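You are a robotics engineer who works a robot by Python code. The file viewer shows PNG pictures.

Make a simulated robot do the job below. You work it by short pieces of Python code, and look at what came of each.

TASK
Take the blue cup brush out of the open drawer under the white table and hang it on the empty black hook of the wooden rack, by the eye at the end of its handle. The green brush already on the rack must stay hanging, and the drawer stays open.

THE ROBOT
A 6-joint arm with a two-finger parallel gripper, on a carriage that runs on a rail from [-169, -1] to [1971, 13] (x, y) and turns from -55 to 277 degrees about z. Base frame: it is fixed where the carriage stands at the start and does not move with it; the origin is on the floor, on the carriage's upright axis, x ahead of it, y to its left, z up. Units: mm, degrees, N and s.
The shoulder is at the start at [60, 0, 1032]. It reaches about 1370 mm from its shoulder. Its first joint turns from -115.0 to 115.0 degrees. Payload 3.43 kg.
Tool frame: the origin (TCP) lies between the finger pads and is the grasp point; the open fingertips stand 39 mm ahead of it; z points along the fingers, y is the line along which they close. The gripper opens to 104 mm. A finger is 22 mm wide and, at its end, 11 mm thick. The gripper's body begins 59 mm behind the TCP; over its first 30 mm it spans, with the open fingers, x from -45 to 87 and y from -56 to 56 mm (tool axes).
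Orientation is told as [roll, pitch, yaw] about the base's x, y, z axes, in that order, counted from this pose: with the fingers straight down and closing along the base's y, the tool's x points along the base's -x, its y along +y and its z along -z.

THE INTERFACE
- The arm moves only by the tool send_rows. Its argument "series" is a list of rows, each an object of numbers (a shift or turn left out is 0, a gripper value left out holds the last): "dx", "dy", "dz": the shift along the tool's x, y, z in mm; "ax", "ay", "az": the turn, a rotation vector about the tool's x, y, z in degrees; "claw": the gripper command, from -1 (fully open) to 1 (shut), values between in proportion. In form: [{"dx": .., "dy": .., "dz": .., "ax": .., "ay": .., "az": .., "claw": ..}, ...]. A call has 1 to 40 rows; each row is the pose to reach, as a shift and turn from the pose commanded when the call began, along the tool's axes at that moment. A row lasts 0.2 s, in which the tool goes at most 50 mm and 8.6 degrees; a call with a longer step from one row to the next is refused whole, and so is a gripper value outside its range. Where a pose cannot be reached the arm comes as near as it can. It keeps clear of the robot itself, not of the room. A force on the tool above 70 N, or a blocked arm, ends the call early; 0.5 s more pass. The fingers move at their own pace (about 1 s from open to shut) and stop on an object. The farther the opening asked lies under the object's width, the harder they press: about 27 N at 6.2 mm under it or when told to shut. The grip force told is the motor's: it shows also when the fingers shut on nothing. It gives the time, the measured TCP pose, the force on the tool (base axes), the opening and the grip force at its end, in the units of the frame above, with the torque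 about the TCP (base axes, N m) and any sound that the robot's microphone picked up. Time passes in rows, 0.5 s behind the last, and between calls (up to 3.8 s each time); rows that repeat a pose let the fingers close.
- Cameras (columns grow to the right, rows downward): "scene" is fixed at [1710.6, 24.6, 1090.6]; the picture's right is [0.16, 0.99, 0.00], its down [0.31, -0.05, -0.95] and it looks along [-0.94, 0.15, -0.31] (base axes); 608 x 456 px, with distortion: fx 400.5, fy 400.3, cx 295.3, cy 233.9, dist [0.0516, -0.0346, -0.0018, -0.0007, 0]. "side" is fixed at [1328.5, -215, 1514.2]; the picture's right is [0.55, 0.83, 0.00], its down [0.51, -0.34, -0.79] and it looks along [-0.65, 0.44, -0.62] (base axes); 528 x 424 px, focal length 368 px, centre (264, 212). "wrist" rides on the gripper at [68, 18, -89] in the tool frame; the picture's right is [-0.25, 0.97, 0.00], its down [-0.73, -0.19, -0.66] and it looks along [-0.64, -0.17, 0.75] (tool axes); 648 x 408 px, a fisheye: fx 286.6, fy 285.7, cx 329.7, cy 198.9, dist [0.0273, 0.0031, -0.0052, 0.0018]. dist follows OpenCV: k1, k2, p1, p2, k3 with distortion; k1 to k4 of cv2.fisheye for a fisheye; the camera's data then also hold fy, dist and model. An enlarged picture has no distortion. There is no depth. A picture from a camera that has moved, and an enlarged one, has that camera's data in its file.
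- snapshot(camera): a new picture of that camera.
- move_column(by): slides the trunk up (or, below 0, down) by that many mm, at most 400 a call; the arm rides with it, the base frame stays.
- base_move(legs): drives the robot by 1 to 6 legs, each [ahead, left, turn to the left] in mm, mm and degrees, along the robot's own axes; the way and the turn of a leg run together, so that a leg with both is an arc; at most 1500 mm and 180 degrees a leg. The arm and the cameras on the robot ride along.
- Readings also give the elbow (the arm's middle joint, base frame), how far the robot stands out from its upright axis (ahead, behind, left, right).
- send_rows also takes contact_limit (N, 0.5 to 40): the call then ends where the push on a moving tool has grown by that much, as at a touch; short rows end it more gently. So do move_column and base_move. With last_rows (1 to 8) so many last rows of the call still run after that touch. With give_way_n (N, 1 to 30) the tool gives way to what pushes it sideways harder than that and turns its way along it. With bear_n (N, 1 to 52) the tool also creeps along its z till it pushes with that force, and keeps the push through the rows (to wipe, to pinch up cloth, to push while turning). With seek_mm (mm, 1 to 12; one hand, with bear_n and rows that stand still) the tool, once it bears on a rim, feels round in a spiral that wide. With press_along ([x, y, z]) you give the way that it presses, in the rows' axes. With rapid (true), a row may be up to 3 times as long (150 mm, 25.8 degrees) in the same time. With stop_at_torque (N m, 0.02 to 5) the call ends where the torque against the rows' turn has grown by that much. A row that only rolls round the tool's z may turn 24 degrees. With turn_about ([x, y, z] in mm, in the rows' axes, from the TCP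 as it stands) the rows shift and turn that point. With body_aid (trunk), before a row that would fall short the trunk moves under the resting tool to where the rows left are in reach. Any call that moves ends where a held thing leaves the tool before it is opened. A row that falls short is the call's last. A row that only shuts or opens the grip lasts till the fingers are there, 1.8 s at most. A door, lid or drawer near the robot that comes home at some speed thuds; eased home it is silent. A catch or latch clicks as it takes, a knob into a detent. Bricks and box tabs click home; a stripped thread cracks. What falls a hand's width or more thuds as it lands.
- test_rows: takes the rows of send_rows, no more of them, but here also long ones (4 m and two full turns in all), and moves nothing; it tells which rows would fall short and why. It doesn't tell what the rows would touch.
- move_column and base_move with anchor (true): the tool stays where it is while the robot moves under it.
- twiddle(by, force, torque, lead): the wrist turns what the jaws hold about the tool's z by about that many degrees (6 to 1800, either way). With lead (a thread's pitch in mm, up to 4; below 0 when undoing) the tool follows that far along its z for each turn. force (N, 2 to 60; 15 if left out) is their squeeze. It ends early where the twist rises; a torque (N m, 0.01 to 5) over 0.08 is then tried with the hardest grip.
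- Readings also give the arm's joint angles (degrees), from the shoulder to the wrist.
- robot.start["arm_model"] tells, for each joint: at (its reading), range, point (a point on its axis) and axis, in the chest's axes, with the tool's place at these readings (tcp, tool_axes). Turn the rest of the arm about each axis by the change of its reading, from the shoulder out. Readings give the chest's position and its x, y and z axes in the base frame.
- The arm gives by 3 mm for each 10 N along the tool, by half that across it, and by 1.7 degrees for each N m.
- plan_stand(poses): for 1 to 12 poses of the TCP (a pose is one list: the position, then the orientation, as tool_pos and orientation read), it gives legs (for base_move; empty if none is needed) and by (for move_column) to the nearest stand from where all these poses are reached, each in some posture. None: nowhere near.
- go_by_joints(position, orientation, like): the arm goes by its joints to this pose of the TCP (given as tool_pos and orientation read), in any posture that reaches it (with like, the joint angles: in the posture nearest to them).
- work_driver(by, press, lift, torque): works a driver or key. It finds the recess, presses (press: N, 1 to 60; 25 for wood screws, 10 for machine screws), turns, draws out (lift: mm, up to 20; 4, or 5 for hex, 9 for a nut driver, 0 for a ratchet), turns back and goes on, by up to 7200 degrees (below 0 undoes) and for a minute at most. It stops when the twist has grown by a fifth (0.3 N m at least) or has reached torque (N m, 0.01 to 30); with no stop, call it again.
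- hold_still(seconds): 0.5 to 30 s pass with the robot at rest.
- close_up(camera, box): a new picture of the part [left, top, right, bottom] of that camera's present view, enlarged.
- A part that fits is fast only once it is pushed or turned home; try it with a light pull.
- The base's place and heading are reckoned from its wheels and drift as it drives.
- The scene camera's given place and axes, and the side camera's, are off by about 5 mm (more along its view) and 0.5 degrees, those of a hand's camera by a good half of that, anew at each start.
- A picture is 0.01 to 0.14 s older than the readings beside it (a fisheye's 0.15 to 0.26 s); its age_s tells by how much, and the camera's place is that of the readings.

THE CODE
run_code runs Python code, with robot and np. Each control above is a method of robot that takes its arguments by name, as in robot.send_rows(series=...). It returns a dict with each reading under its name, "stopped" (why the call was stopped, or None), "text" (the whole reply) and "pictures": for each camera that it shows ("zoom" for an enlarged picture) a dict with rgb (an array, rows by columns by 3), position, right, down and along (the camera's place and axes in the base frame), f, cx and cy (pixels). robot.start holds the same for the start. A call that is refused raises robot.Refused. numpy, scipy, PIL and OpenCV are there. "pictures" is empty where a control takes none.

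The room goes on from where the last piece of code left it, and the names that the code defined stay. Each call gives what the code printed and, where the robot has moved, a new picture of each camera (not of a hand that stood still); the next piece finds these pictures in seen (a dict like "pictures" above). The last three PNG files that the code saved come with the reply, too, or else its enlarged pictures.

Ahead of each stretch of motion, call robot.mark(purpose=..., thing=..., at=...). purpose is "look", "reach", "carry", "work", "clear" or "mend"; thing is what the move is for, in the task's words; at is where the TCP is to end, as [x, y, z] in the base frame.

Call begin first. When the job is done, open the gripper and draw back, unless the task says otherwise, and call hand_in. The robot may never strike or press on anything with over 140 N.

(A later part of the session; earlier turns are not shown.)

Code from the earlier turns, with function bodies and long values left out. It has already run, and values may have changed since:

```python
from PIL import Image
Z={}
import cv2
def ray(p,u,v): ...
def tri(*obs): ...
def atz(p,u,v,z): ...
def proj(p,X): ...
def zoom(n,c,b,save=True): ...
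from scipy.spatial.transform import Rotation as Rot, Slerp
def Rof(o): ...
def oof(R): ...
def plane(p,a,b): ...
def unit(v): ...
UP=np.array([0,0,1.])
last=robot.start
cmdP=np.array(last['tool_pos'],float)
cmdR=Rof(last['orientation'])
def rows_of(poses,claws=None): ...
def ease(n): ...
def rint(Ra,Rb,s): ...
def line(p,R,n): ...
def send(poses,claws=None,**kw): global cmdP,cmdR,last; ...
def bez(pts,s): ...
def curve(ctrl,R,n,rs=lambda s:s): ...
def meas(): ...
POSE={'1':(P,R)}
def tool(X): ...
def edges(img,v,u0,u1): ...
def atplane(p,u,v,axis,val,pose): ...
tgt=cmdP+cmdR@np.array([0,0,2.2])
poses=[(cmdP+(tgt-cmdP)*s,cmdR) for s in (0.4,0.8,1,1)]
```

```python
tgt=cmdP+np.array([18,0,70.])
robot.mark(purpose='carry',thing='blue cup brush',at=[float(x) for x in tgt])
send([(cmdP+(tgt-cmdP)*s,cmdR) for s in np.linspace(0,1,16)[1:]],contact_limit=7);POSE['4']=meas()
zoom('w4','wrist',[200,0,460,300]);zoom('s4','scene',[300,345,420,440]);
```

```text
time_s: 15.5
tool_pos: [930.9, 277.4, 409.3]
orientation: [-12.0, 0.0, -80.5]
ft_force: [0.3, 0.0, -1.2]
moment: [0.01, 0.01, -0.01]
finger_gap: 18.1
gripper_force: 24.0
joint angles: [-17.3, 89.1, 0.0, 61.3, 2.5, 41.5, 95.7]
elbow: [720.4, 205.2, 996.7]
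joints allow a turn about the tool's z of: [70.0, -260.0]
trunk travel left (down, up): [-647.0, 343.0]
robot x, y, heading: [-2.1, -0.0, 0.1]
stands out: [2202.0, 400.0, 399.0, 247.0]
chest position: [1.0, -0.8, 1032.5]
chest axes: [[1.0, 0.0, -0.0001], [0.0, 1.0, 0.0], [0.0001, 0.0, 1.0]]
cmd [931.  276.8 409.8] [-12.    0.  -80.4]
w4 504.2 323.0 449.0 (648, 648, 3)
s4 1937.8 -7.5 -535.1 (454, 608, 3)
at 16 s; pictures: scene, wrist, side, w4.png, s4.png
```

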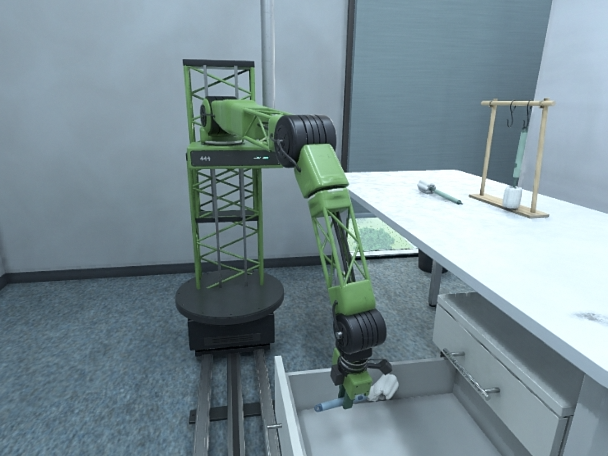

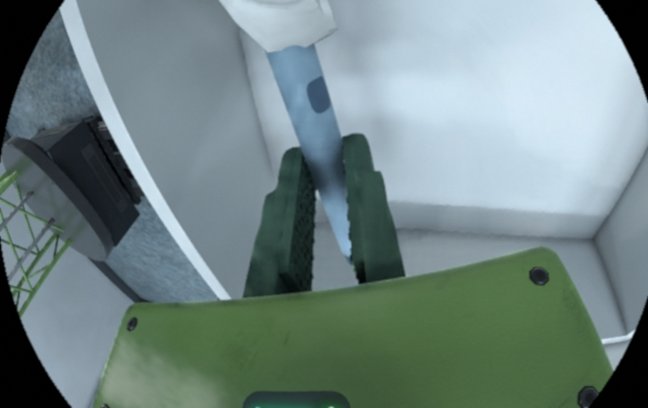

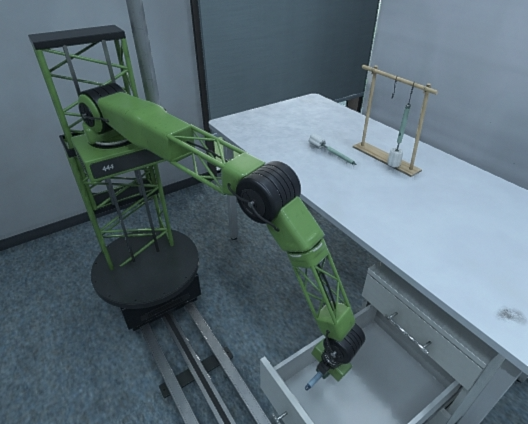

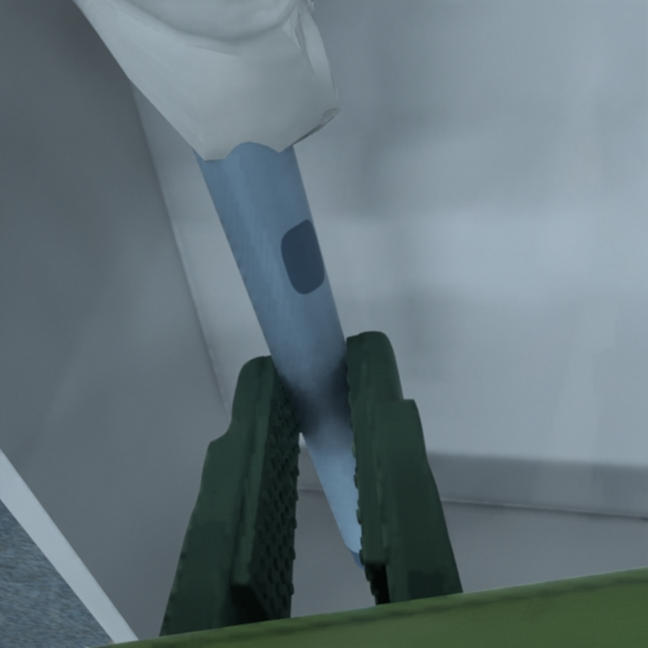

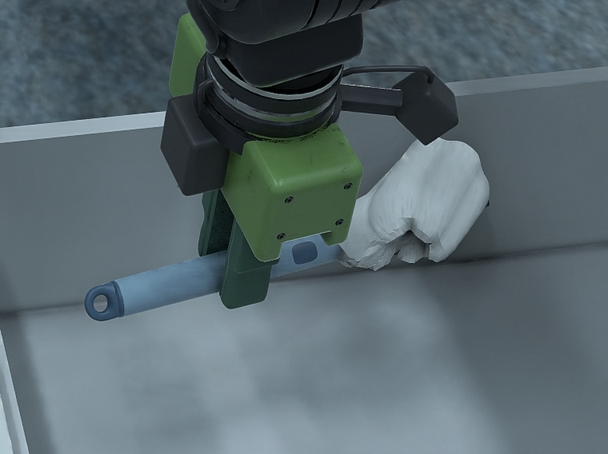

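```python
Et=np.array([-73,0,20.])
def zoomat(n,c,X,w,save=True):
    u,v=proj({'scene':'S','side':'D'}[c],X);h=w*(0.75 if c=='scene' else 0.8)
    return zoom(n,c,[u-w/2,v-h/2,u+w/2,v+h/2],save)
P,R=meas()
zoomat('s4e','scene',P+R@Et,40,False);zoomat('d4e','side',P+R@Et,40,False)
H0=np.array([487,915,1018.])
zoomat('sh2','scene',H0,28,False);zoomat('dh2','side',H0,25,False)
def pair(a,b,fn):
    A,B=Z[a]['rgb'],Z[b]['rgb'];h=max(A.shape[0],B.shape[0]);C=np.zeros((h,A.shape[1]+B.shape[1],3),np.uint8);C[:A.shape[0],:A.shape[1]]=A;C[:B.shape[0],A.shape[1]:]=B;Image.fromarray(C).save(fn)
pair('s4e','d4e','a.png');pair('sh2','dh2','b.png')
```

```text
s4e 6117.4 -26.3 -2401.5 (454, 608, 3)
d4e 4857.6 -303.6 -2098.0 (424, 528, 3)
sh2 6271.9 -2967.1 1928.9 (454, 608, 3)
dh2 5888.1 -1808.0 2084.0 (424, 528, 3)
at 19 s; pictures: a.png, b.png
```

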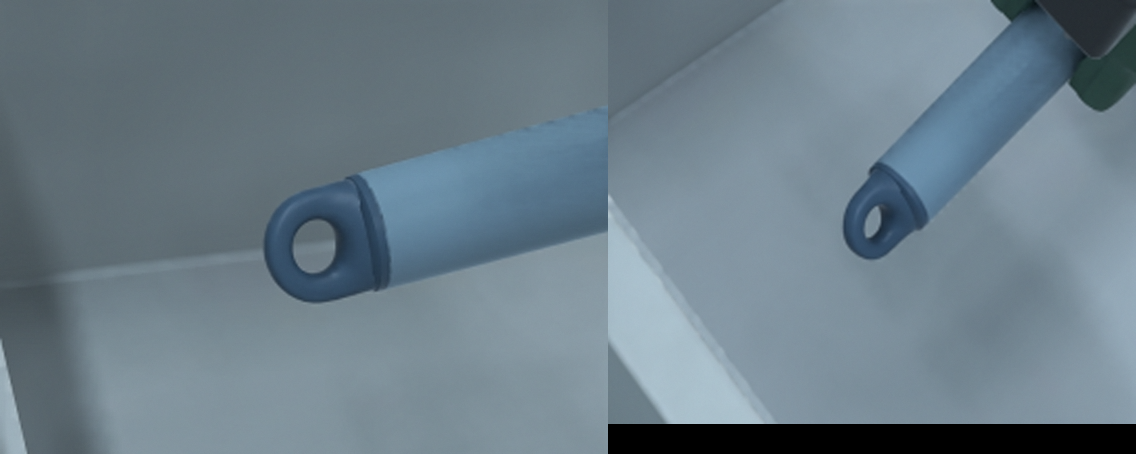

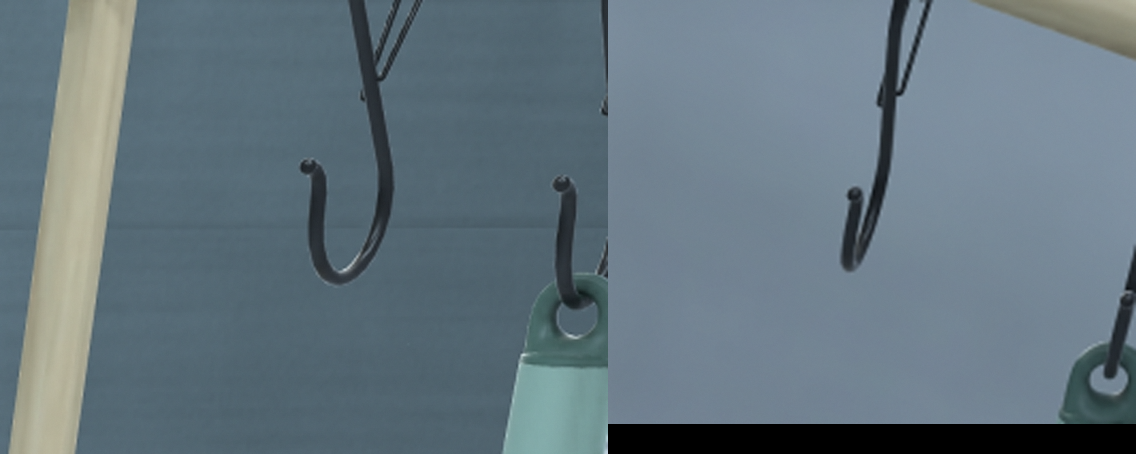

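```python
e,r=tri(('s4e',314.5,246),('d4e',873-608,221));print(e,r,tool(e))
from scipy.optimize import least_squares
sc=[(308,167),(314,170),(318.5,180),(318,200),(316,230),(318,255),(326,272),(338,278.5),(352,272),(368,252),(381,222),(386,190),(384,160),(376,105),(366,50),(357,2)]
dc=[(855,195),(854,215),(850,240),(847,260),(851,267),(861,250),(871,215),(881,180),(886,145),(889,100),(893,50),(900,5)]
dc=np.array(dc,float)-[608,0]
tip,r=tri(('sh2',308,167),('dh2',247,195));print(tip,r)
o,d=ray(Z['sh2'],308,167);tipS=o+d*((tip-o)@d);o,d=ray(Z['dh2'],247,195);tipD=o+d*((tip-o)@d)
def hookpts(az,lean=0):
    h=np.array([np.cos(np.radians(az)),np.sin(np.radians(az)),0]);n=np.cross(h,UP)+lean*UP;out=[]
    for u,v in sc:
        o,d=ray(Z['sh2'],u,v);out.append(o+d*((tipS-o)@n)/(d@n)-tipS)
    return np.array(out),h
def segd(p,C):
    a,b=C[:-1],C[1:];t=np.clip(((p-a)*(b-a)).sum(1)/((b-a)**2).sum(1),0,1);return np.linalg.norm(a+(b-a)*t[:,None]-p,axis=1).min()
for az in range(-70,-52,2):
    Hh,h=hookpts(az);print(az,np.mean([segd(proj('dh2',tipD+x),dc) for x in Hh]))
Hh,h=hookpts(-61);print(np.c_[Hh@h,Hh[:,2]])
for n,o in dict(postLtop=[('sh',105,63),('dr',275,37)],postRtop=[('sh',561,61),('dr',447,96)],postLbot=[('sr',265,343),('dr',232,294)],postRbot=[('sr',423,397),('dr',390,372)],
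 gspongeBot=[('sr',355,380),('dr',335,353)],lyhead=[('sr',92,316),('dr',81,280)]).items(): print(n,*tri(*o))
```

```text
[937.5 205.4 385.8] [0.5 0.5] [-72.1  -0.4  24.1]
[ 492.7  905.5 1027.9] [4. 4.]
-70 7.654390643277195
-68 6.541675402490647
-66 5.227057283121498
-64 3.711066392020579
-62 2.08145688889652
-60 1.1569310913941535
-58 2.597570156644549
-56 3.8691763477405767
-54 5.763980891826494
[[ -0.    0. ]
 [ -2.8  -0.7]
 [ -5.5  -2.7]
 [ -6.7  -6.8]
 [ -7.9 -12.8]
 [-10.5 -17.9]
 [-15.2 -21.6]
 [-21.  -23.1]
 [-26.9 -22. ]
 [-32.6 -18.1]
 [-36.3 -12.2]
 [-36.2  -5.7]
 [-33.1   0.5]
 [-25.6  11.7]
 [-17.3  22.8]
 [-10.   32.4]]
postLtop [ 369.3  936.5 1090.1] [4.8 4.8]
postRtop [ 606.9  934.  1090.2] [4.7 4.7]
postLbot [370.4 941.5 756.3] [3.7 3.7]
postRbot [616.8 955.7 755.7] [3.2 3.2]
gspongeBot [554.6 926.7 759.8] [1.5 1.5]
lyhead [246.3 783.  769.1] [3.7 3.7]
at 19 s; pictures: none, as the robot has not moved
```

```python
def azel(az,el): a,e=np.radians([az,el]); return np.array([np.cos(a)*np.cos(e),np.sin(a)*np.cos(e),np.sin(e)])
def frame(x,z): z=unit(z);x=unit(x-z*(x@z));return np.column_stack([x,np.cross(z,x),z])
h=azel(-60,0);Et=np.array([-72.5,0,21.]);et=np.array([0,np.sin(np.radians(44)),-np.cos(np.radians(44))])
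Rt=frame(azel(-150,0),-azel(-60,5));Rf=frame(-UP,-azel(-45,0))
print(Rt@et*100,Rf@et*100)
AM=robot.start['arm_model']
def fk(q,allp=False):
    T=np.eye(4);pts=[]
    for i in range(7):
        p=np.array(AM['point'][i]);pts.append(T[:3,:3]@p+T[:3,3])
        if i==2: continue
        Rm=Rot.from_rotvec(unit(AM['axis'][i])*np.radians(q[i]-AM['at'][i])).as_matrix();M=np.eye(4);M[:3,:3]=Rm;M[:3,3]=p-Rm@p;T=T@M
    c=np.array(last['chest position'])
    if allp: return np.array(pts)+c
    return T[:3,:3]@np.array(AM['tcp'])+T[:3,3]+c,T[:3,:3]@np.array(AM['tool_axes']).T
def ik(p,R,q0):
    def f(q):
        a,b=fk(q);return np.r_[a-p,5*Rot.from_matrix(b@R.T).as_rotvec(degrees=True),q[2]]
    return least_squares(f,q0).x
E1=tip+h*110+UP*25;P1=E1-Rt@Et
poses=curve([cmdP+np.array([10,-20,560]),np.array([700,450,1080.]),P1],Rt,36,lambda s:np.clip((s-0.1)/0.85,0,1))
q=np.array(last['joint angles'],float)
for i,(p,R) in enumerate(poses):
    q=ik(p,R,q)
    if i%3==2: print(p,'sponge',p+R@np.array([160,0,20]),q)
hb=tip-21*h-23*UP
for s in (0,.25,.5,.75,1):
    R=rint(Rt,Rf,s);q=ik(hb-R@Et,R,q);print(q,fk(q,True)[[3,5]])
print(robot.test_rows(series=rows_of(poses))['text'])
```

```text
[ 32.8 -56.8  75.5] [   1.7 -100.     0. ]
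[931.3 276.2 431.2] sponge [900.5 433.2 411.6] [-17.3  87.3   0.   63.3   2.4  41.3  95.7]
[930.7 275.4 490.2] sponge [899.9 432.5 470.6] [-17.2  82.4   0.   68.1   2.4  41.4  95.7]
[925.6 277.9 579.1] sponge [881.  432.8 575.4] [-16.5  74.4   0.   77.3  10.   36.2  82.5]
[910.2 288.8 689.2] sponge [839.5 432.  711.3] [-15.3  65.    0.   87.5  29.6  31.9  53.1]
[877.3 316.1 808.3] sponge [777.5 434.9 852.3] [-14.8  55.8   0.   96.1  52.   35.2  20.8]
[820.6 367.9 917.9] sponge [694.2 450.9 974. ] [-16.4  48.    0.  103.3  68.8  43.9  -4.7]
[744.4 444.7 996.7] sponge [ 598.7  485.5 1052.2] [-21.   43.1  -0.  108.9  81.1  54.  -24.5]
[ 664.7  533.3 1038.9] sponge [ 509.4  533.2 1082.4] [-27.7  41.8  -0.  111.9  90.3  63.7 -40.8]
[ 594.7  618.8 1055.2] sponge [ 438.9  585.1 1079.6] [-34.9  43.3  -0.  111.5  96.   72.1 -53.5]
[ 541.2  690.  1058. ] sponge [ 390.3  633.2 1062.6] [-40.9  46.   -0.  108.6  98.8  78.3 -62.2]
[ 507.3  738.2 1056. ] sponge [ 358.7  675.5 1054.3] [-45.   47.2   0.  106.6 101.4  78.9 -64.2]
[ 495.3  755.9 1054.7] sponge [ 346.8  693.2 1053. ] [-46.6  47.5   0.  106.  102.7  78.2 -64.1]
[-55.2  53.    0.   99.3 110.4  74.  -64. ] [[ 391.1  474.7 1410.9]
 [ 536.7  684.3 1025.5]]
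[-54.5  56.5  -0.   97.1 109.1  79.1 -87.5] [[ 410.1  488.2 1374.9]
 [ 553.2  688.7  983.8]]
[ -53.6   60.    -0.    92.3  105.6   82.7 -108.3] [[ 429.3  499.1 1337. ]
 [ 580.4  704.2  951.3]]
[ -52.8   63.2   -0.    85.6  100.9   84.8 -126.8] [[ 445.8  506.5 1302.4]
 [ 614.   728.3  933.2]]
[ -52.2   65.7    0.    77.8   95.8   85.7 -143.7] [[ 458.   511.3 1274.3]
 [ 648.6  757.1  932.4]]
would fall short: row 22, 23, 24, 25, 26, 27, 28, 29, 30, 31, 32, 33, 34, 35, 36 (row 22: the arm would meet the robot's body; short by 36.0 mm and 5.0 degrees; no clear posture reaches the last pose from here; with body_aid the robot looks for a place from which the rows are in reach)
at 19 s; pictures: scene, wrist, side
```

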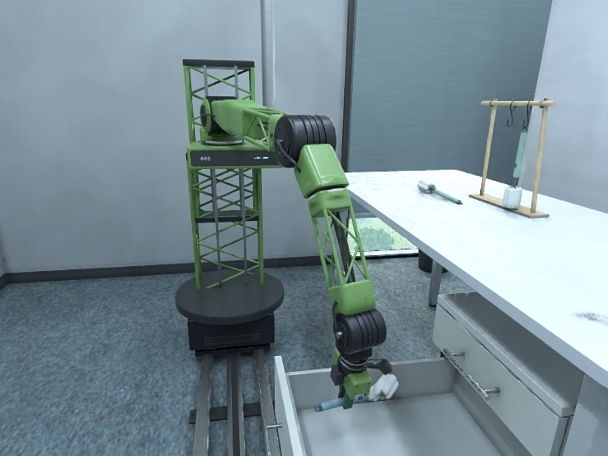

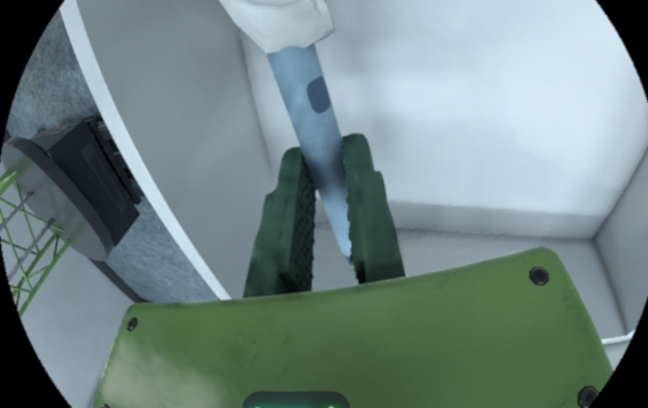

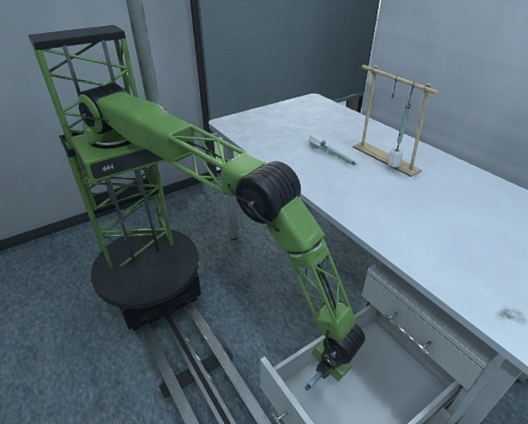

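```python
TURN=43
Rz=Rot.from_euler('z',-TURN,degrees=True).as_matrix()
Pl=Rz@P1;Rl=Rz@Rt
poses=curve([cmdP+np.array([10,-10,330]),Pl],Rl,26,lambda s:np.clip((s-0.13)/0.87,0,1))
q=np.array(last['joint angles'],float)
for i,(p,R) in enumerate(poses):
    q=ik(p,R,q)
    if i%3==1: print(p,'sponge',p+R@np.array([160,0,20]),q)
t=robot.test_rows(series=rows_of(poses))['text'];print(t)
if t.startswith('every row'):
    robot.mark(purpose='carry',thing='blue cup brush',at=[float(x) for x in P1])
    send(poses);POSE['5']=meas();P,R=meas()
    zoomat('s5','scene',P+R@np.array([40,0,20]),170);zoomat('d5','side',P+R@np.array([40,0,20]),170)
    zoomat('s5e','scene',P+R@Et,45,False);zoomat('d5e','side',P+R@Et,45,False);pair('s5e','d5e','a.png')
```

```text
[931.4 276.5 420.8] sponge [900.5 433.6 401.2] [-17.3  88.2  -0.   62.4   2.4  41.4  95.7]
[932.3 274.5 472.8] sponge [901.5 431.6 453.3] [-17.2  83.9  -0.   66.6   2.4  41.4  95.6]
[931.9 270.3 556.8] sponge [887.7 425.3 552.9] [-15.9  75.2  -0.   79.   12.   28.7  79.5]
[927.9 263.  660.7] sponge [858.2 407.5 676.9] [-13.3  65.8   0.   92.5  59.1  18.3  21.2]
[919.5 252.8 772. ] sponge [820.7 377.3 799.2] [ -9.6  58.1   0.  102.1  99.4  30.5 -32.1]
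[907.3 240.6 878.8] sponge [783.1 340.1 904.5] [ -5.7  52.7   0.  107.3 105.2  48.7 -50.7]
[893.6 228.3 969.1] sponge [752.5 304.9 984.3] [ -2.8  49.3   0.  109.  103.4  64.7 -59.4]
[ 882.4  218.8 1031.4] sponge [ 733.1  279.8 1034.9] [ -1.1  47.4  -0.  108.8 101.2  75.7 -64. ]
[ 877.8  215.  1054.7] sponge [ 726.4  270.4 1053. ] [ -0.6  46.7  -0.  108.6 100.3  79.8 -65.6]
every row is in reach
time_s: 24.7
tool_pos: [877.4, 217.2, 1053.5]
orientation: [84.9, 0.0, -13.0]
ft_force: [-0.2, -1.0, -0.2]
moment: [-0.02, 0.01, -0.04]
finger_gap: 18.1
gripper_force: 24.0
joint angles: [-0.6, 46.8, 0.0, 108.4, 100.3, 79.7, -65.5]
elbow: [594.8, 7.1, 1471.4]
joints allow a turn about the tool's z of: [230.0, -100.0]
trunk travel left (down, up): [-647.0, 343.0]
robot x, y, heading: [-2.1, -0.0, 0.1]
stands out: [2202.0, 400.0, 399.0, 247.0]
chest position: [0.8, -0.8, 1032.5]
chest axes: [[1.0, 0.0, 0.0001], [0.0, 1.0, 0.0], [-0.0001, 0.0, 1.0]]
cmd [ 877.8  215.  1054.7] [ 85.   0. -13.]
s5 1437.8 173.0 630.3 (454, 608, 3)
d5 1143.0 102.5 274.1 (424, 528, 3)
s5e 5417.4 -210.7 1719.1 (454, 608, 3)
d5e 4317.9 -668.8 82.9 (424, 528, 3)
at 25 s; pictures: scene, wrist, side, s5.png, d5.png, a.png
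```

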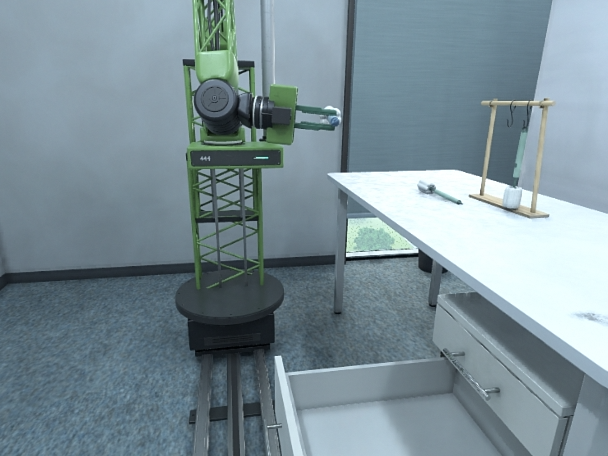

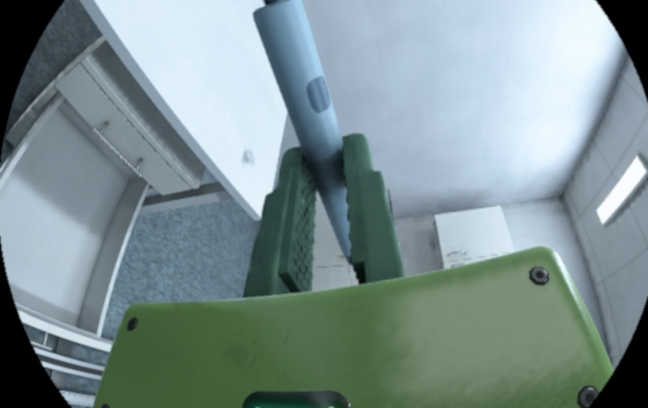

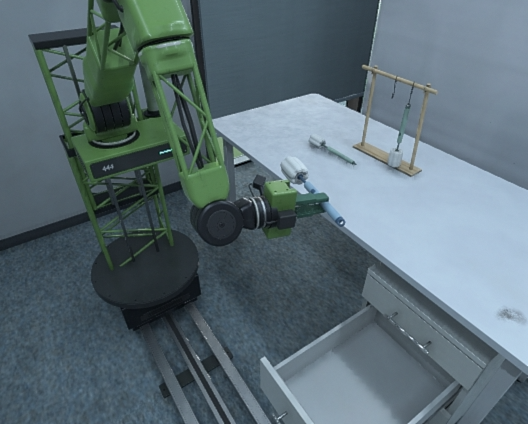

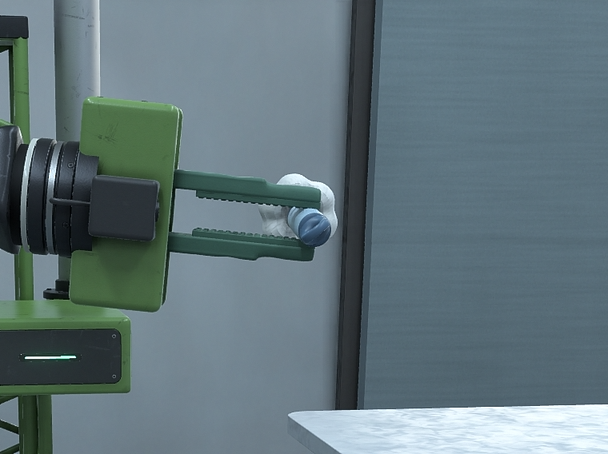

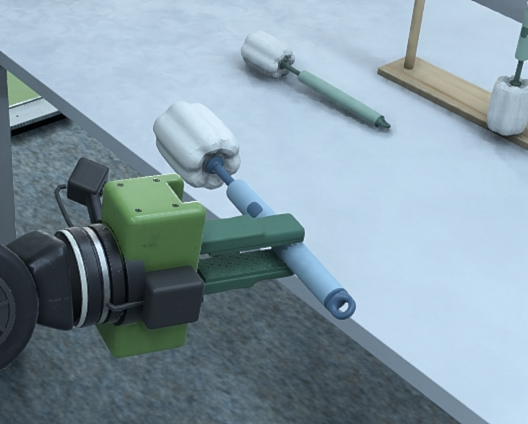

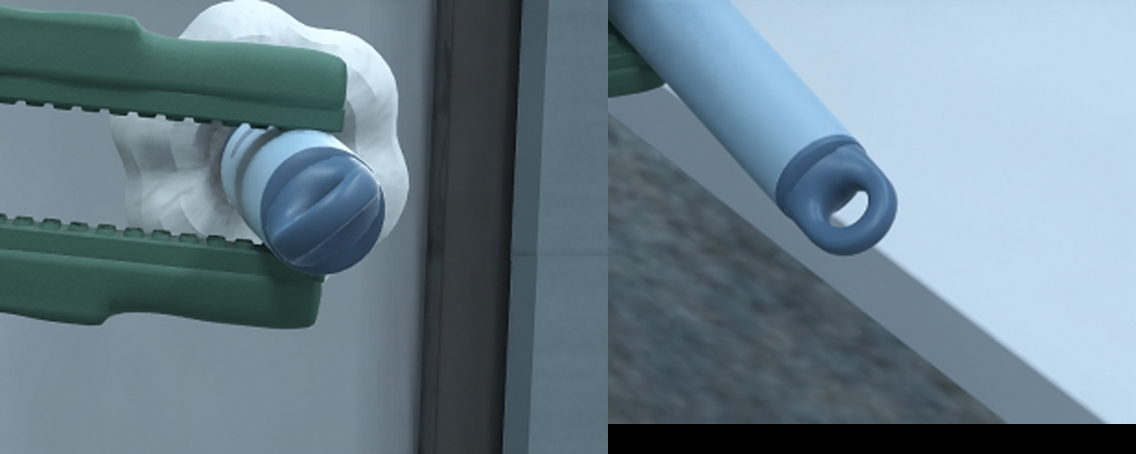

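```python
robot.mark(purpose='carry',thing='blue cup brush',at=[float(x) for x in P1])
last=robot.base_move(legs=[[0,0,TURN]]);print(last['text'])
cmdP,cmdR=meas();POSE['6']=meas();P,R=meas()
zoom('w6','wrist',[200,100,440,310])
M=(P+R@Et+tip)/2
zoomat('s6','scene',M,50,False);zoomat('d6','side',M,44,False);pair('s6','d6','a.png')
print(proj('s6',P+R@Et),proj('d6',P+R@Et),proj('w6',tip))
```

```text
time_s: 33.7
tool_pos: [497.4, 756.7, 1051.8]
orientation: [84.8, 0.0, 29.8]
ft_force: [-0.1, -0.9, -0.4]
moment: [0.02, 0.02, -0.04]
finger_gap: 18.1
gripper_force: 23.2
joint angles: [-0.6, 46.8, 0.0, 108.4, 100.3, 79.6, -65.5]
elbow: [432.8, 409.2, 1467.8]
trunk travel left (down, up): [-647.0, 343.0]
robot x, y, heading: [-2.9, 0.6, 42.9]
stands out: [1714.0, 385.0, 399.0, 1586.0]
chest position: [0.8, -0.7, 1032.5]
chest axes: [[0.7327, 0.6806, 0.0], [-0.6806, 0.7327, -0.0002], [-0.0001, 0.0001, 1.0]]
w6 694.6 353.3 305.7 (648, 648, 3)
s6 4958.9 -2184.7 1646.5 (454, 608, 3)
d6 4416.0 -1260.0 1610.0 (424, 528, 3)
[206.9 185.7] [241.3 236.5] [371.6 202.5]
at 34 s; pictures: scene, wrist, side, w6.png, a.png
```

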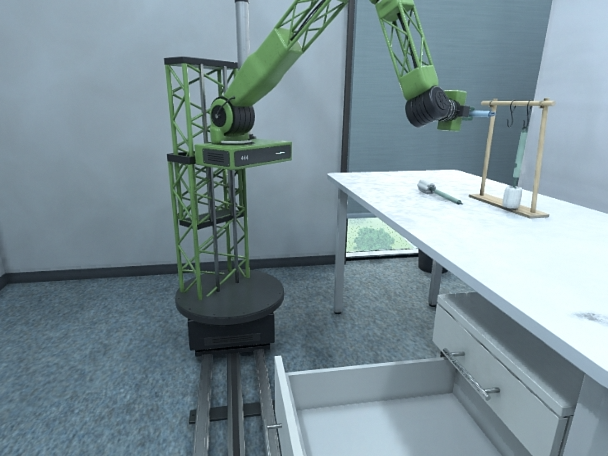

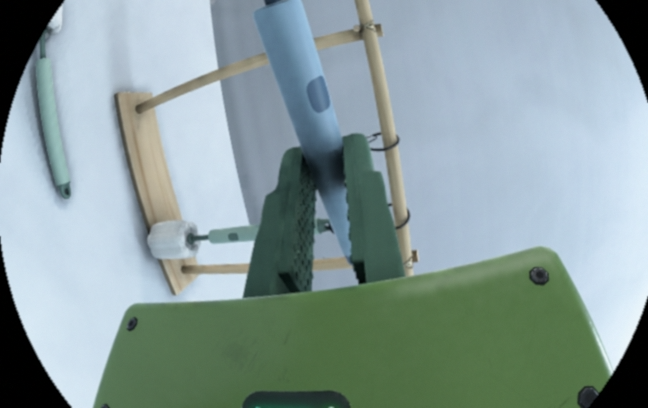

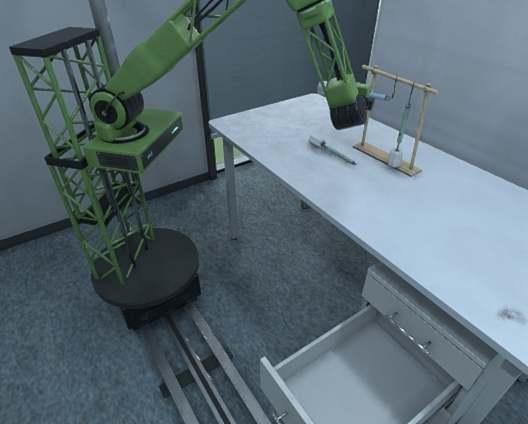

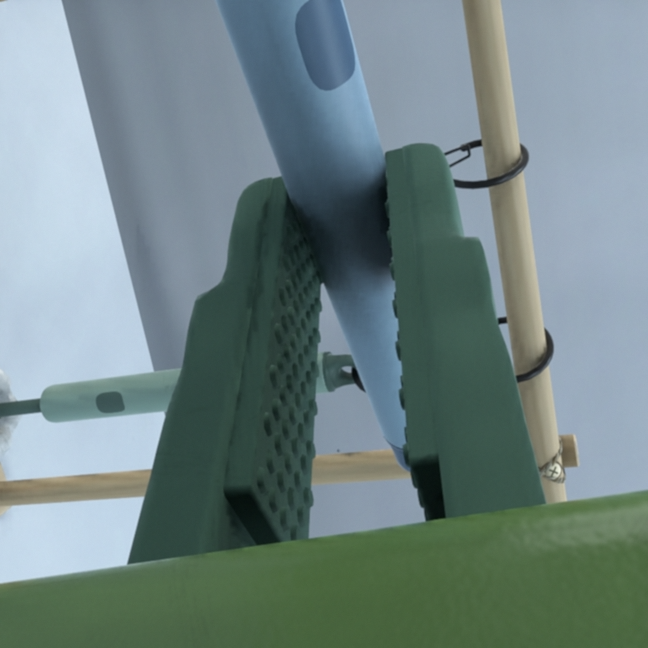

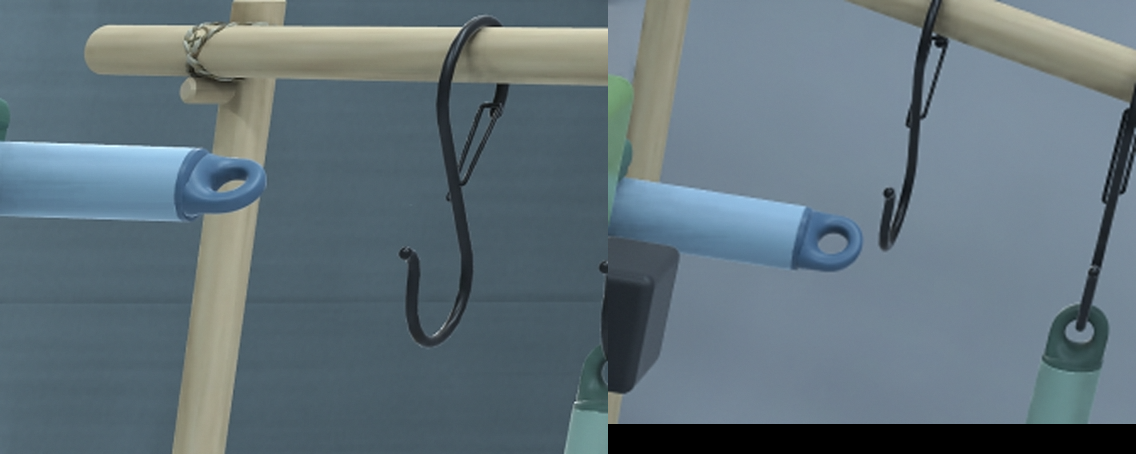

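```python
e6,r=tri(('s6',230.5,185),('d6',832.5-608,242.5));print('eye',e6,r,'kin',P+R@Et,e6-(P+R@Et))
t6,r=tri(('s6',405.5,254),('d6',889-608,193.5));print('tip',t6,r)
lat=np.cross(UP,h)
def hl(v): return np.array([v@h,v@lat,v[2]])
print('eye-tip (out,right,up)',hl(e6-t6))
tipK=P+R@Et+(t6-e6);print('tip in arm frame',tipK)
off=tipK-t6
print('hook top in wrist',proj('w6',np.array([481.5,925.7,1085.9])+off),'green top',proj('w6',np.array([555.4,925.2,1085.8])+off),'green eye',proj('w6',np.array([556,924,1001.7])+off))
print('no offset',proj('w6',np.array([481.5,925.7,1085.9])),proj('w6',np.array([556,924,1001.7])))
```

```text
eye [ 542.4  818.7 1047. ] [4.1 4.1] kin [ 549.9  810.9 1049.9] [-7.5  7.8 -2.9]
tip [ 492.4  905.9 1027.7] [4.1 4.1]
eye-tip (out,right,up) [100.5  -0.3  19.3]
tip in arm frame [ 499.9  898.1 1030.6]
hook top in wrist [534.2 163.2] green top [558.1 352.8] green eye [351.2 378. ]
no offset [523.  144.3] [345.4 356.1]
at 34 s; pictures: none, as the robot has not moved
```

```python
def hv(o,r,u): return o*h+r*lat+u*UP
d=hv(10,0,8)-(e6-t6)
robot.mark(purpose='carry',thing='blue cup brush',at=[float(x) for x in cmdP+d])
send(line(cmdP+d,cmdR,9));POSE['7']=meas();P,R=meas()
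def look(k,wb=[290,200,400,300]):
    zoomat('s'+k,'scene',tip+hv(-8,0,-4),30,False);zoomat('d'+k,'side',tip+hv(-8,0,-4),28,False)
    A=Z['s'+k]['rgb'][107:347,164:444];B=Z['d'+k]['rgb'][92:332,124:404]
    Image.fromarray(cv2.resize(np.hstack([A,B]),None,fx=2.5,fy=2.5,interpolation=cv2.INTER_CUBIC)).save('a.png')
    zoom('w'+k,'wrist',wb)
def tri2(k,a,b):
    return tri(('s'+k,(a[0]+.5)/2.5-.5+164,(a[1]+.5)/2.5-.5+107),('d'+k,(b[0]+.5)/2.5-.5-280+124,(b[1]+.5)/2.5-.5+92))
look('7')
```

```text
time_s: 35.9
tool_pos: [451.0, 834.9, 1041.3]
orientation: [84.8, 0.0, 29.8]
ft_force: [0.1, 0.0, -0.7]
moment: [0.01, -0.03, -0.02]
finger_gap: 18.1
gripper_force: 23.8
joint angles: [-7.0, 48.7, 0.0, 104.8, 105.8, 76.6, -64.5]
elbow: [397.5, 460.8, 1453.0]
joints allow a turn about the tool's z of: [230.0, -100.0]
trunk travel left (down, up): [-647.0, 343.0]
robot x, y, heading: [-2.9, 0.6, 42.9]
stands out: [1714.0, 385.0, 399.0, 1585.0]
chest position: [0.8, -0.8, 1032.5]
chest axes: [[0.733, 0.6802, 0.0001], [-0.6802, 0.733, 0.0], [-0.0001, 0.0, 1.0]]
cmd [ 452.4  835.2 1040.5] [84.8 -0.  29.8]
s7 6271.9 -2966.5 1959.6 (454, 608, 3)
d7 5888.1 -1816.0 2108.0 (424, 528, 3)
w7 1600.9 231.6 20.2 (648, 648, 3)
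at 36 s; pictures: scene, wrist, side, a.png, w7.png
```

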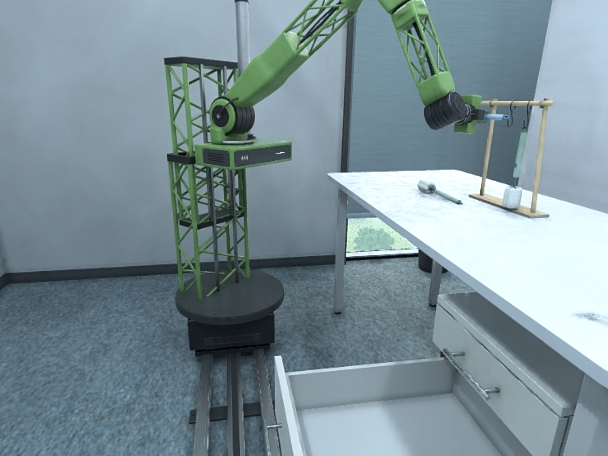

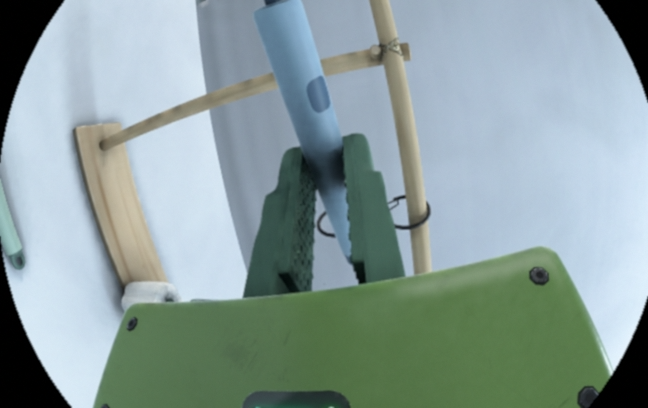

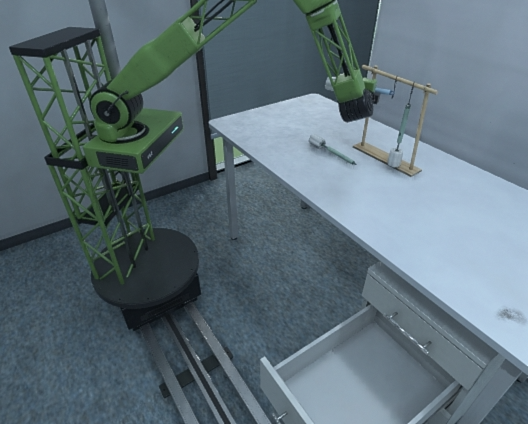

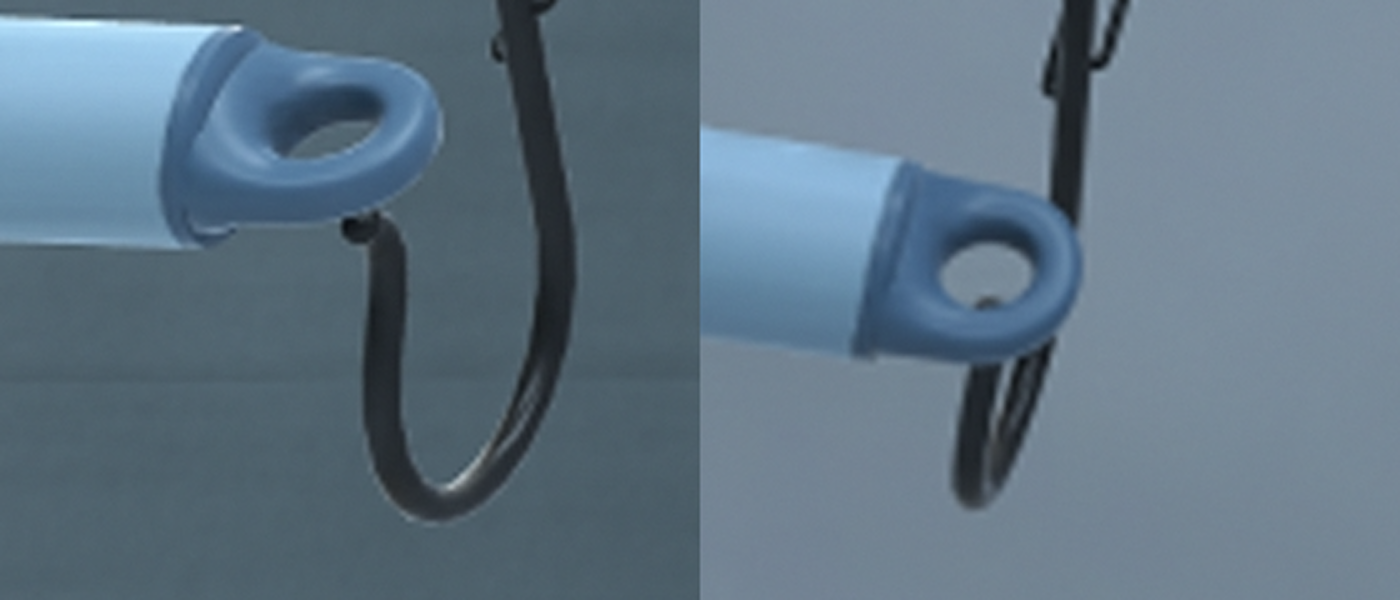

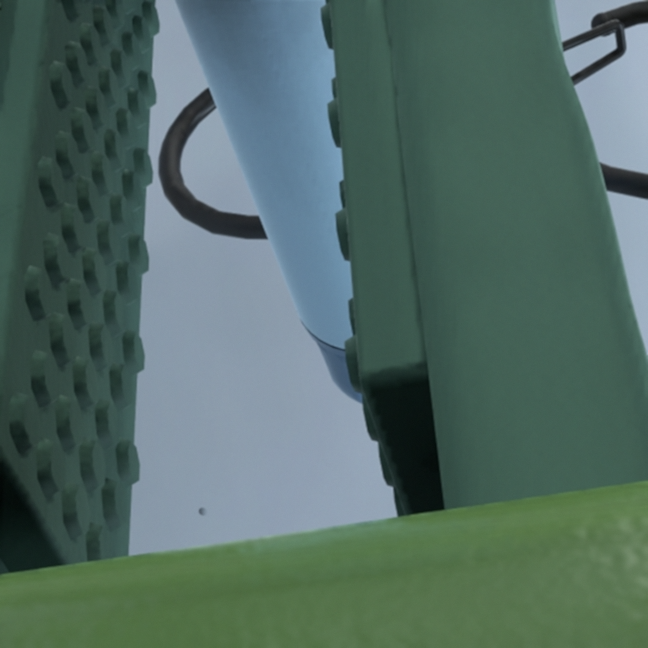

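```python
e7,r=tri2('7',(331,139),(987,273));print(e7,r,'eye-tip',hl(e7-t6),'kin',e7-(P+R@Et))
t7,r=tri2('7',(360,225),(988,313));print(t7-t6,r)
off=(P+R@Et)-e7
Hh,_=hookpts(-60)
print('eye in wrist',proj('w7',P+R@Et))
for x in Hh[:11]: print(hl(x),proj('w7',t6+off+x))
print('eye ray w2',atplane('w2',353,527,0,-72.5,POSE['2']))
```

```text
[ 497.2  898.  1035.1] [4.2 4.2] eye-tip [9.3 0.2 7.4] kin [-6.3  9.  -4.3]
[-0.1 -0.3  0.5] [3.9 3.9]
eye in wrist [399.  318.6]
[ 0. -0.  0.] [336.2 257.7]
[-2.9  0.  -0.7] [331.5 238.5]
[-5.7  0.  -2.8] [315.3 222.1]
[-6.9  0.  -6.8] [282.7 217.7]
[ -8.2  -0.  -12.8] [234.7 214.8]
[-10.9   0.  -18. ] [196.4 202. ]
[-15.8   0.  -21.6] [172.8 175.2]
[-21.9   0.  -23.1] [166.7 141.5]
[-27.9   0.  -22. ] [180.  106.9]
[-33.9  -0.  -18.2] [212.5  71.5]
[-37.7   0.  -12.2] [258.1  46.1]
eye ray w2 [-72.5  -0.   21.5]
at 36 s; pictures: none, as the robot has not moved
```

```python
cur=hv(9.2,0.2,7.3)
base=cmdP+cmdR@Et-cur      # commanded eye place that matches the hook's tip
path=[(7.8,5.9),(5.8,4),(3.8,2.3),(1.8,0.9),(0,0),(-1.6,-0.5),(-3.1,-1.2),(-4.5,-2.3),(-5.5,-3.8),(-6.2,-5.6),(-6.7,-7.4),(-7.1,-9)]
poses=[(base+hv(o,0,u)-cmdR@Et,cmdR) for o,u in path]
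robot.mark(purpose='carry',thing='blue cup brush',at=[float(x) for x in poses[-1][0]])
send(poses,contact_limit=3);POSE['8']=meas();P,R=meas();look('8')
```

```text
time_s: 38.7
tool_pos: [443.4, 848.3, 1025.3]
orientation: [84.8, 0.0, 29.8]
ft_force: [-0.2, 0.5, -0.5]
moment: [0.01, -0.02, 0.04]
finger_gap: 18.1
gripper_force: 23.9
joint angles: [-8.1, 50.1, 0.0, 104.0, 107.0, 76.3, -65.3]
elbow: [395.7, 475.4, 1437.9]
joints allow a turn about the tool's z of: [230.0, -100.0]
trunk travel left (down, up): [-647.0, 343.0]
robot x, y, heading: [-2.9, 0.6, 42.9]
stands out: [1714.0, 385.0, 399.0, 1585.0]
chest position: [0.9, -0.6, 1032.5]
chest axes: [[0.733, 0.6802, -0.0002], [-0.6802, 0.733, -0.0001], [0.0001, 0.0002, 1.0]]
cmd [ 444.1  849.3 1024.2] [84.8 -0.  29.8]
s8 6271.9 -2966.5 1959.6 (454, 608, 3)
d8 5888.1 -1816.0 2108.0 (424, 528, 3)
w8 1600.9 231.6 20.2 (648, 648, 3)
at 39 s; pictures: scene, wrist, side, a.png, w8.png
```

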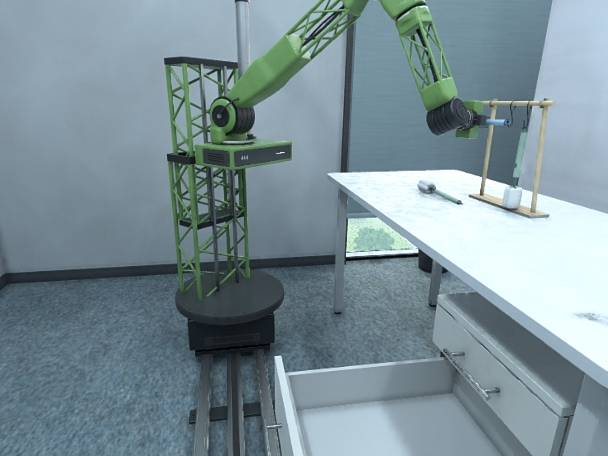

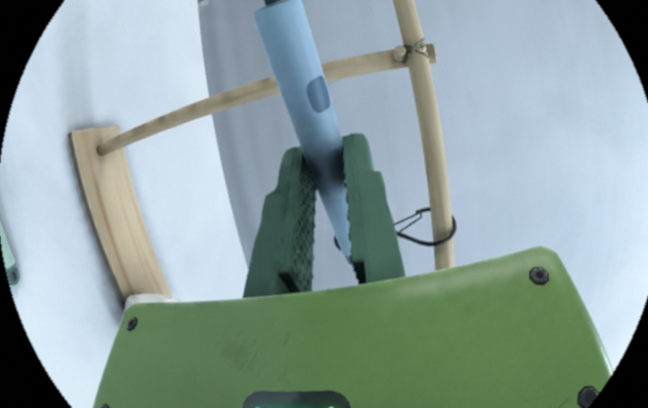

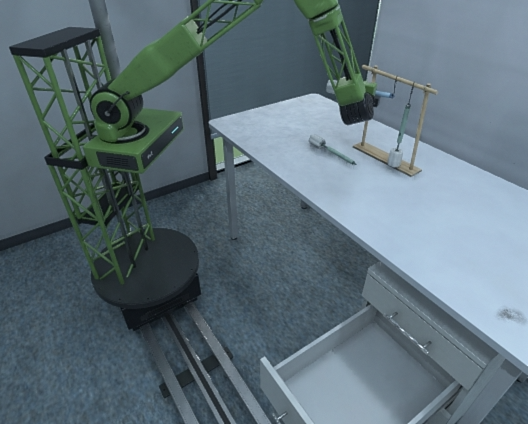

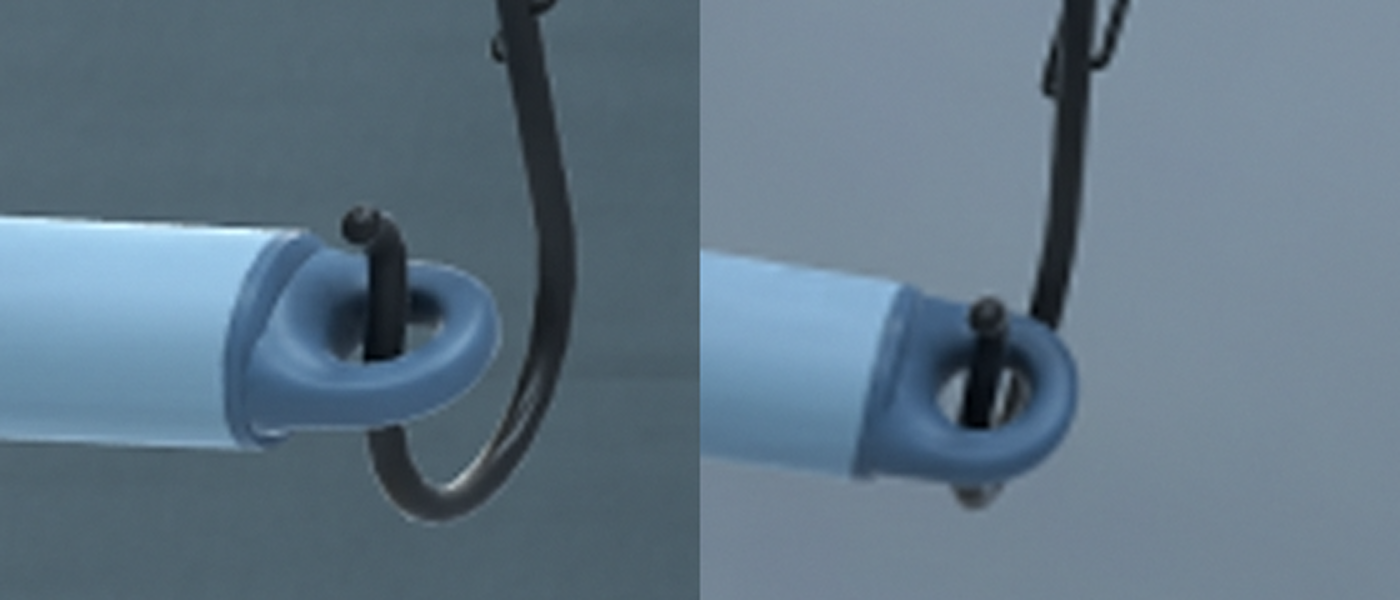

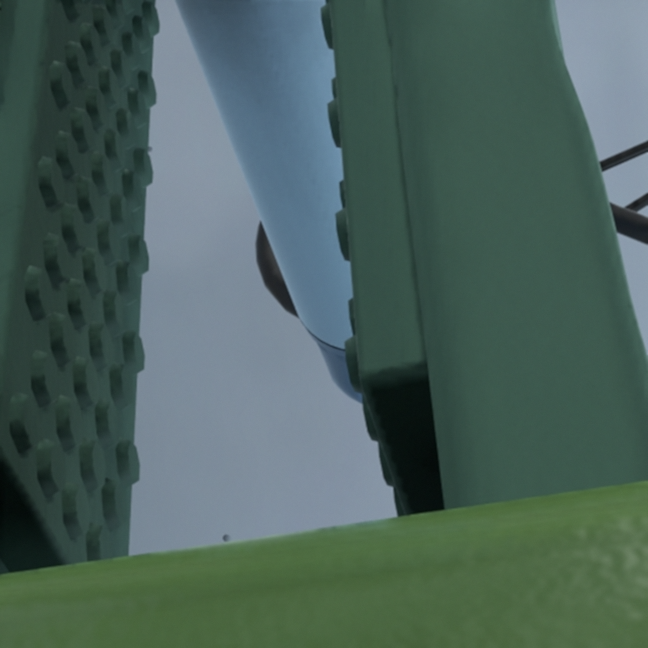

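```python
from scipy.interpolate import PchipInterpolator as Pc
e8,r=tri2('8',(391,342),(984,396));print('eye-tip',hl(e8-t6))
Ra=cmdR.copy();Rf=frame(-UP,-azel(-50,0))
W=Pc([0,0.1,0.3,0.62,0.9,1],[(-7.1,-9),(-8.1,-12.8),(-10.8,-18),(-15.6,-21.7),(-20.3,-23.5),(-21.5,-24.3)])
def hang(s,corr=np.zeros(3)):
    R=rint(Ra,Rf,s);o,u=W(s);return base+corr+hv(o,0,u)-R@Et,R
print(robot.test_rows(series=rows_of([hang(s) for s in np.linspace(0,1,21)[1:]]))['text'])
poses=[hang(0.5*s) for s in ease(14)]
robot.mark(purpose='carry',thing='blue cup brush',at=[float(x) for x in hang(1)[0]])
send(poses,contact_limit=4);POSE['9']=meas();P,R=meas();look('9')
```

```text
eye-tip [-6.8  0.4 -9.3]
every row is in reach
time_s: 42.5
tool_pos: [461.9, 861.2, 961.4]
orientation: [89.4, -44.9, 34.1]
ft_force: [-0.1, -1.0, -0.1]
moment: [-0.03, 0.0, 0.0]
finger_gap: 18.1
gripper_force: 23.7
joint angles: [-7.3, 57.5, 0.0, 98.4, 104.9, 83.1, -111.7]
elbow: [432.1, 509.4, 1363.0]
joints allow a turn about the tool's z of: [280.0, -60.0]
trunk travel left (down, up): [-647.0, 343.0]
robot x, y, heading: [-2.9, 0.6, 42.9]
stands out: [1714.0, 385.0, 399.0, 1585.0]
chest position: [0.8, -0.9, 1032.5]
chest axes: [[0.733, 0.6802, 0.0001], [-0.6802, 0.733, 0.0], [0.0, -0.0001, 1.0]]
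cmd [462.5 862.8 959.7] [ 89.3 -44.9  34.3]
s9 6271.9 -2966.5 1959.6 (454, 608, 3)
d9 5888.1 -1816.0 2108.0 (424, 528, 3)
w9 1600.9 231.6 20.2 (648, 648, 3)
at 42 s; pictures: scene, wrist, side, a.png, w9.png
```

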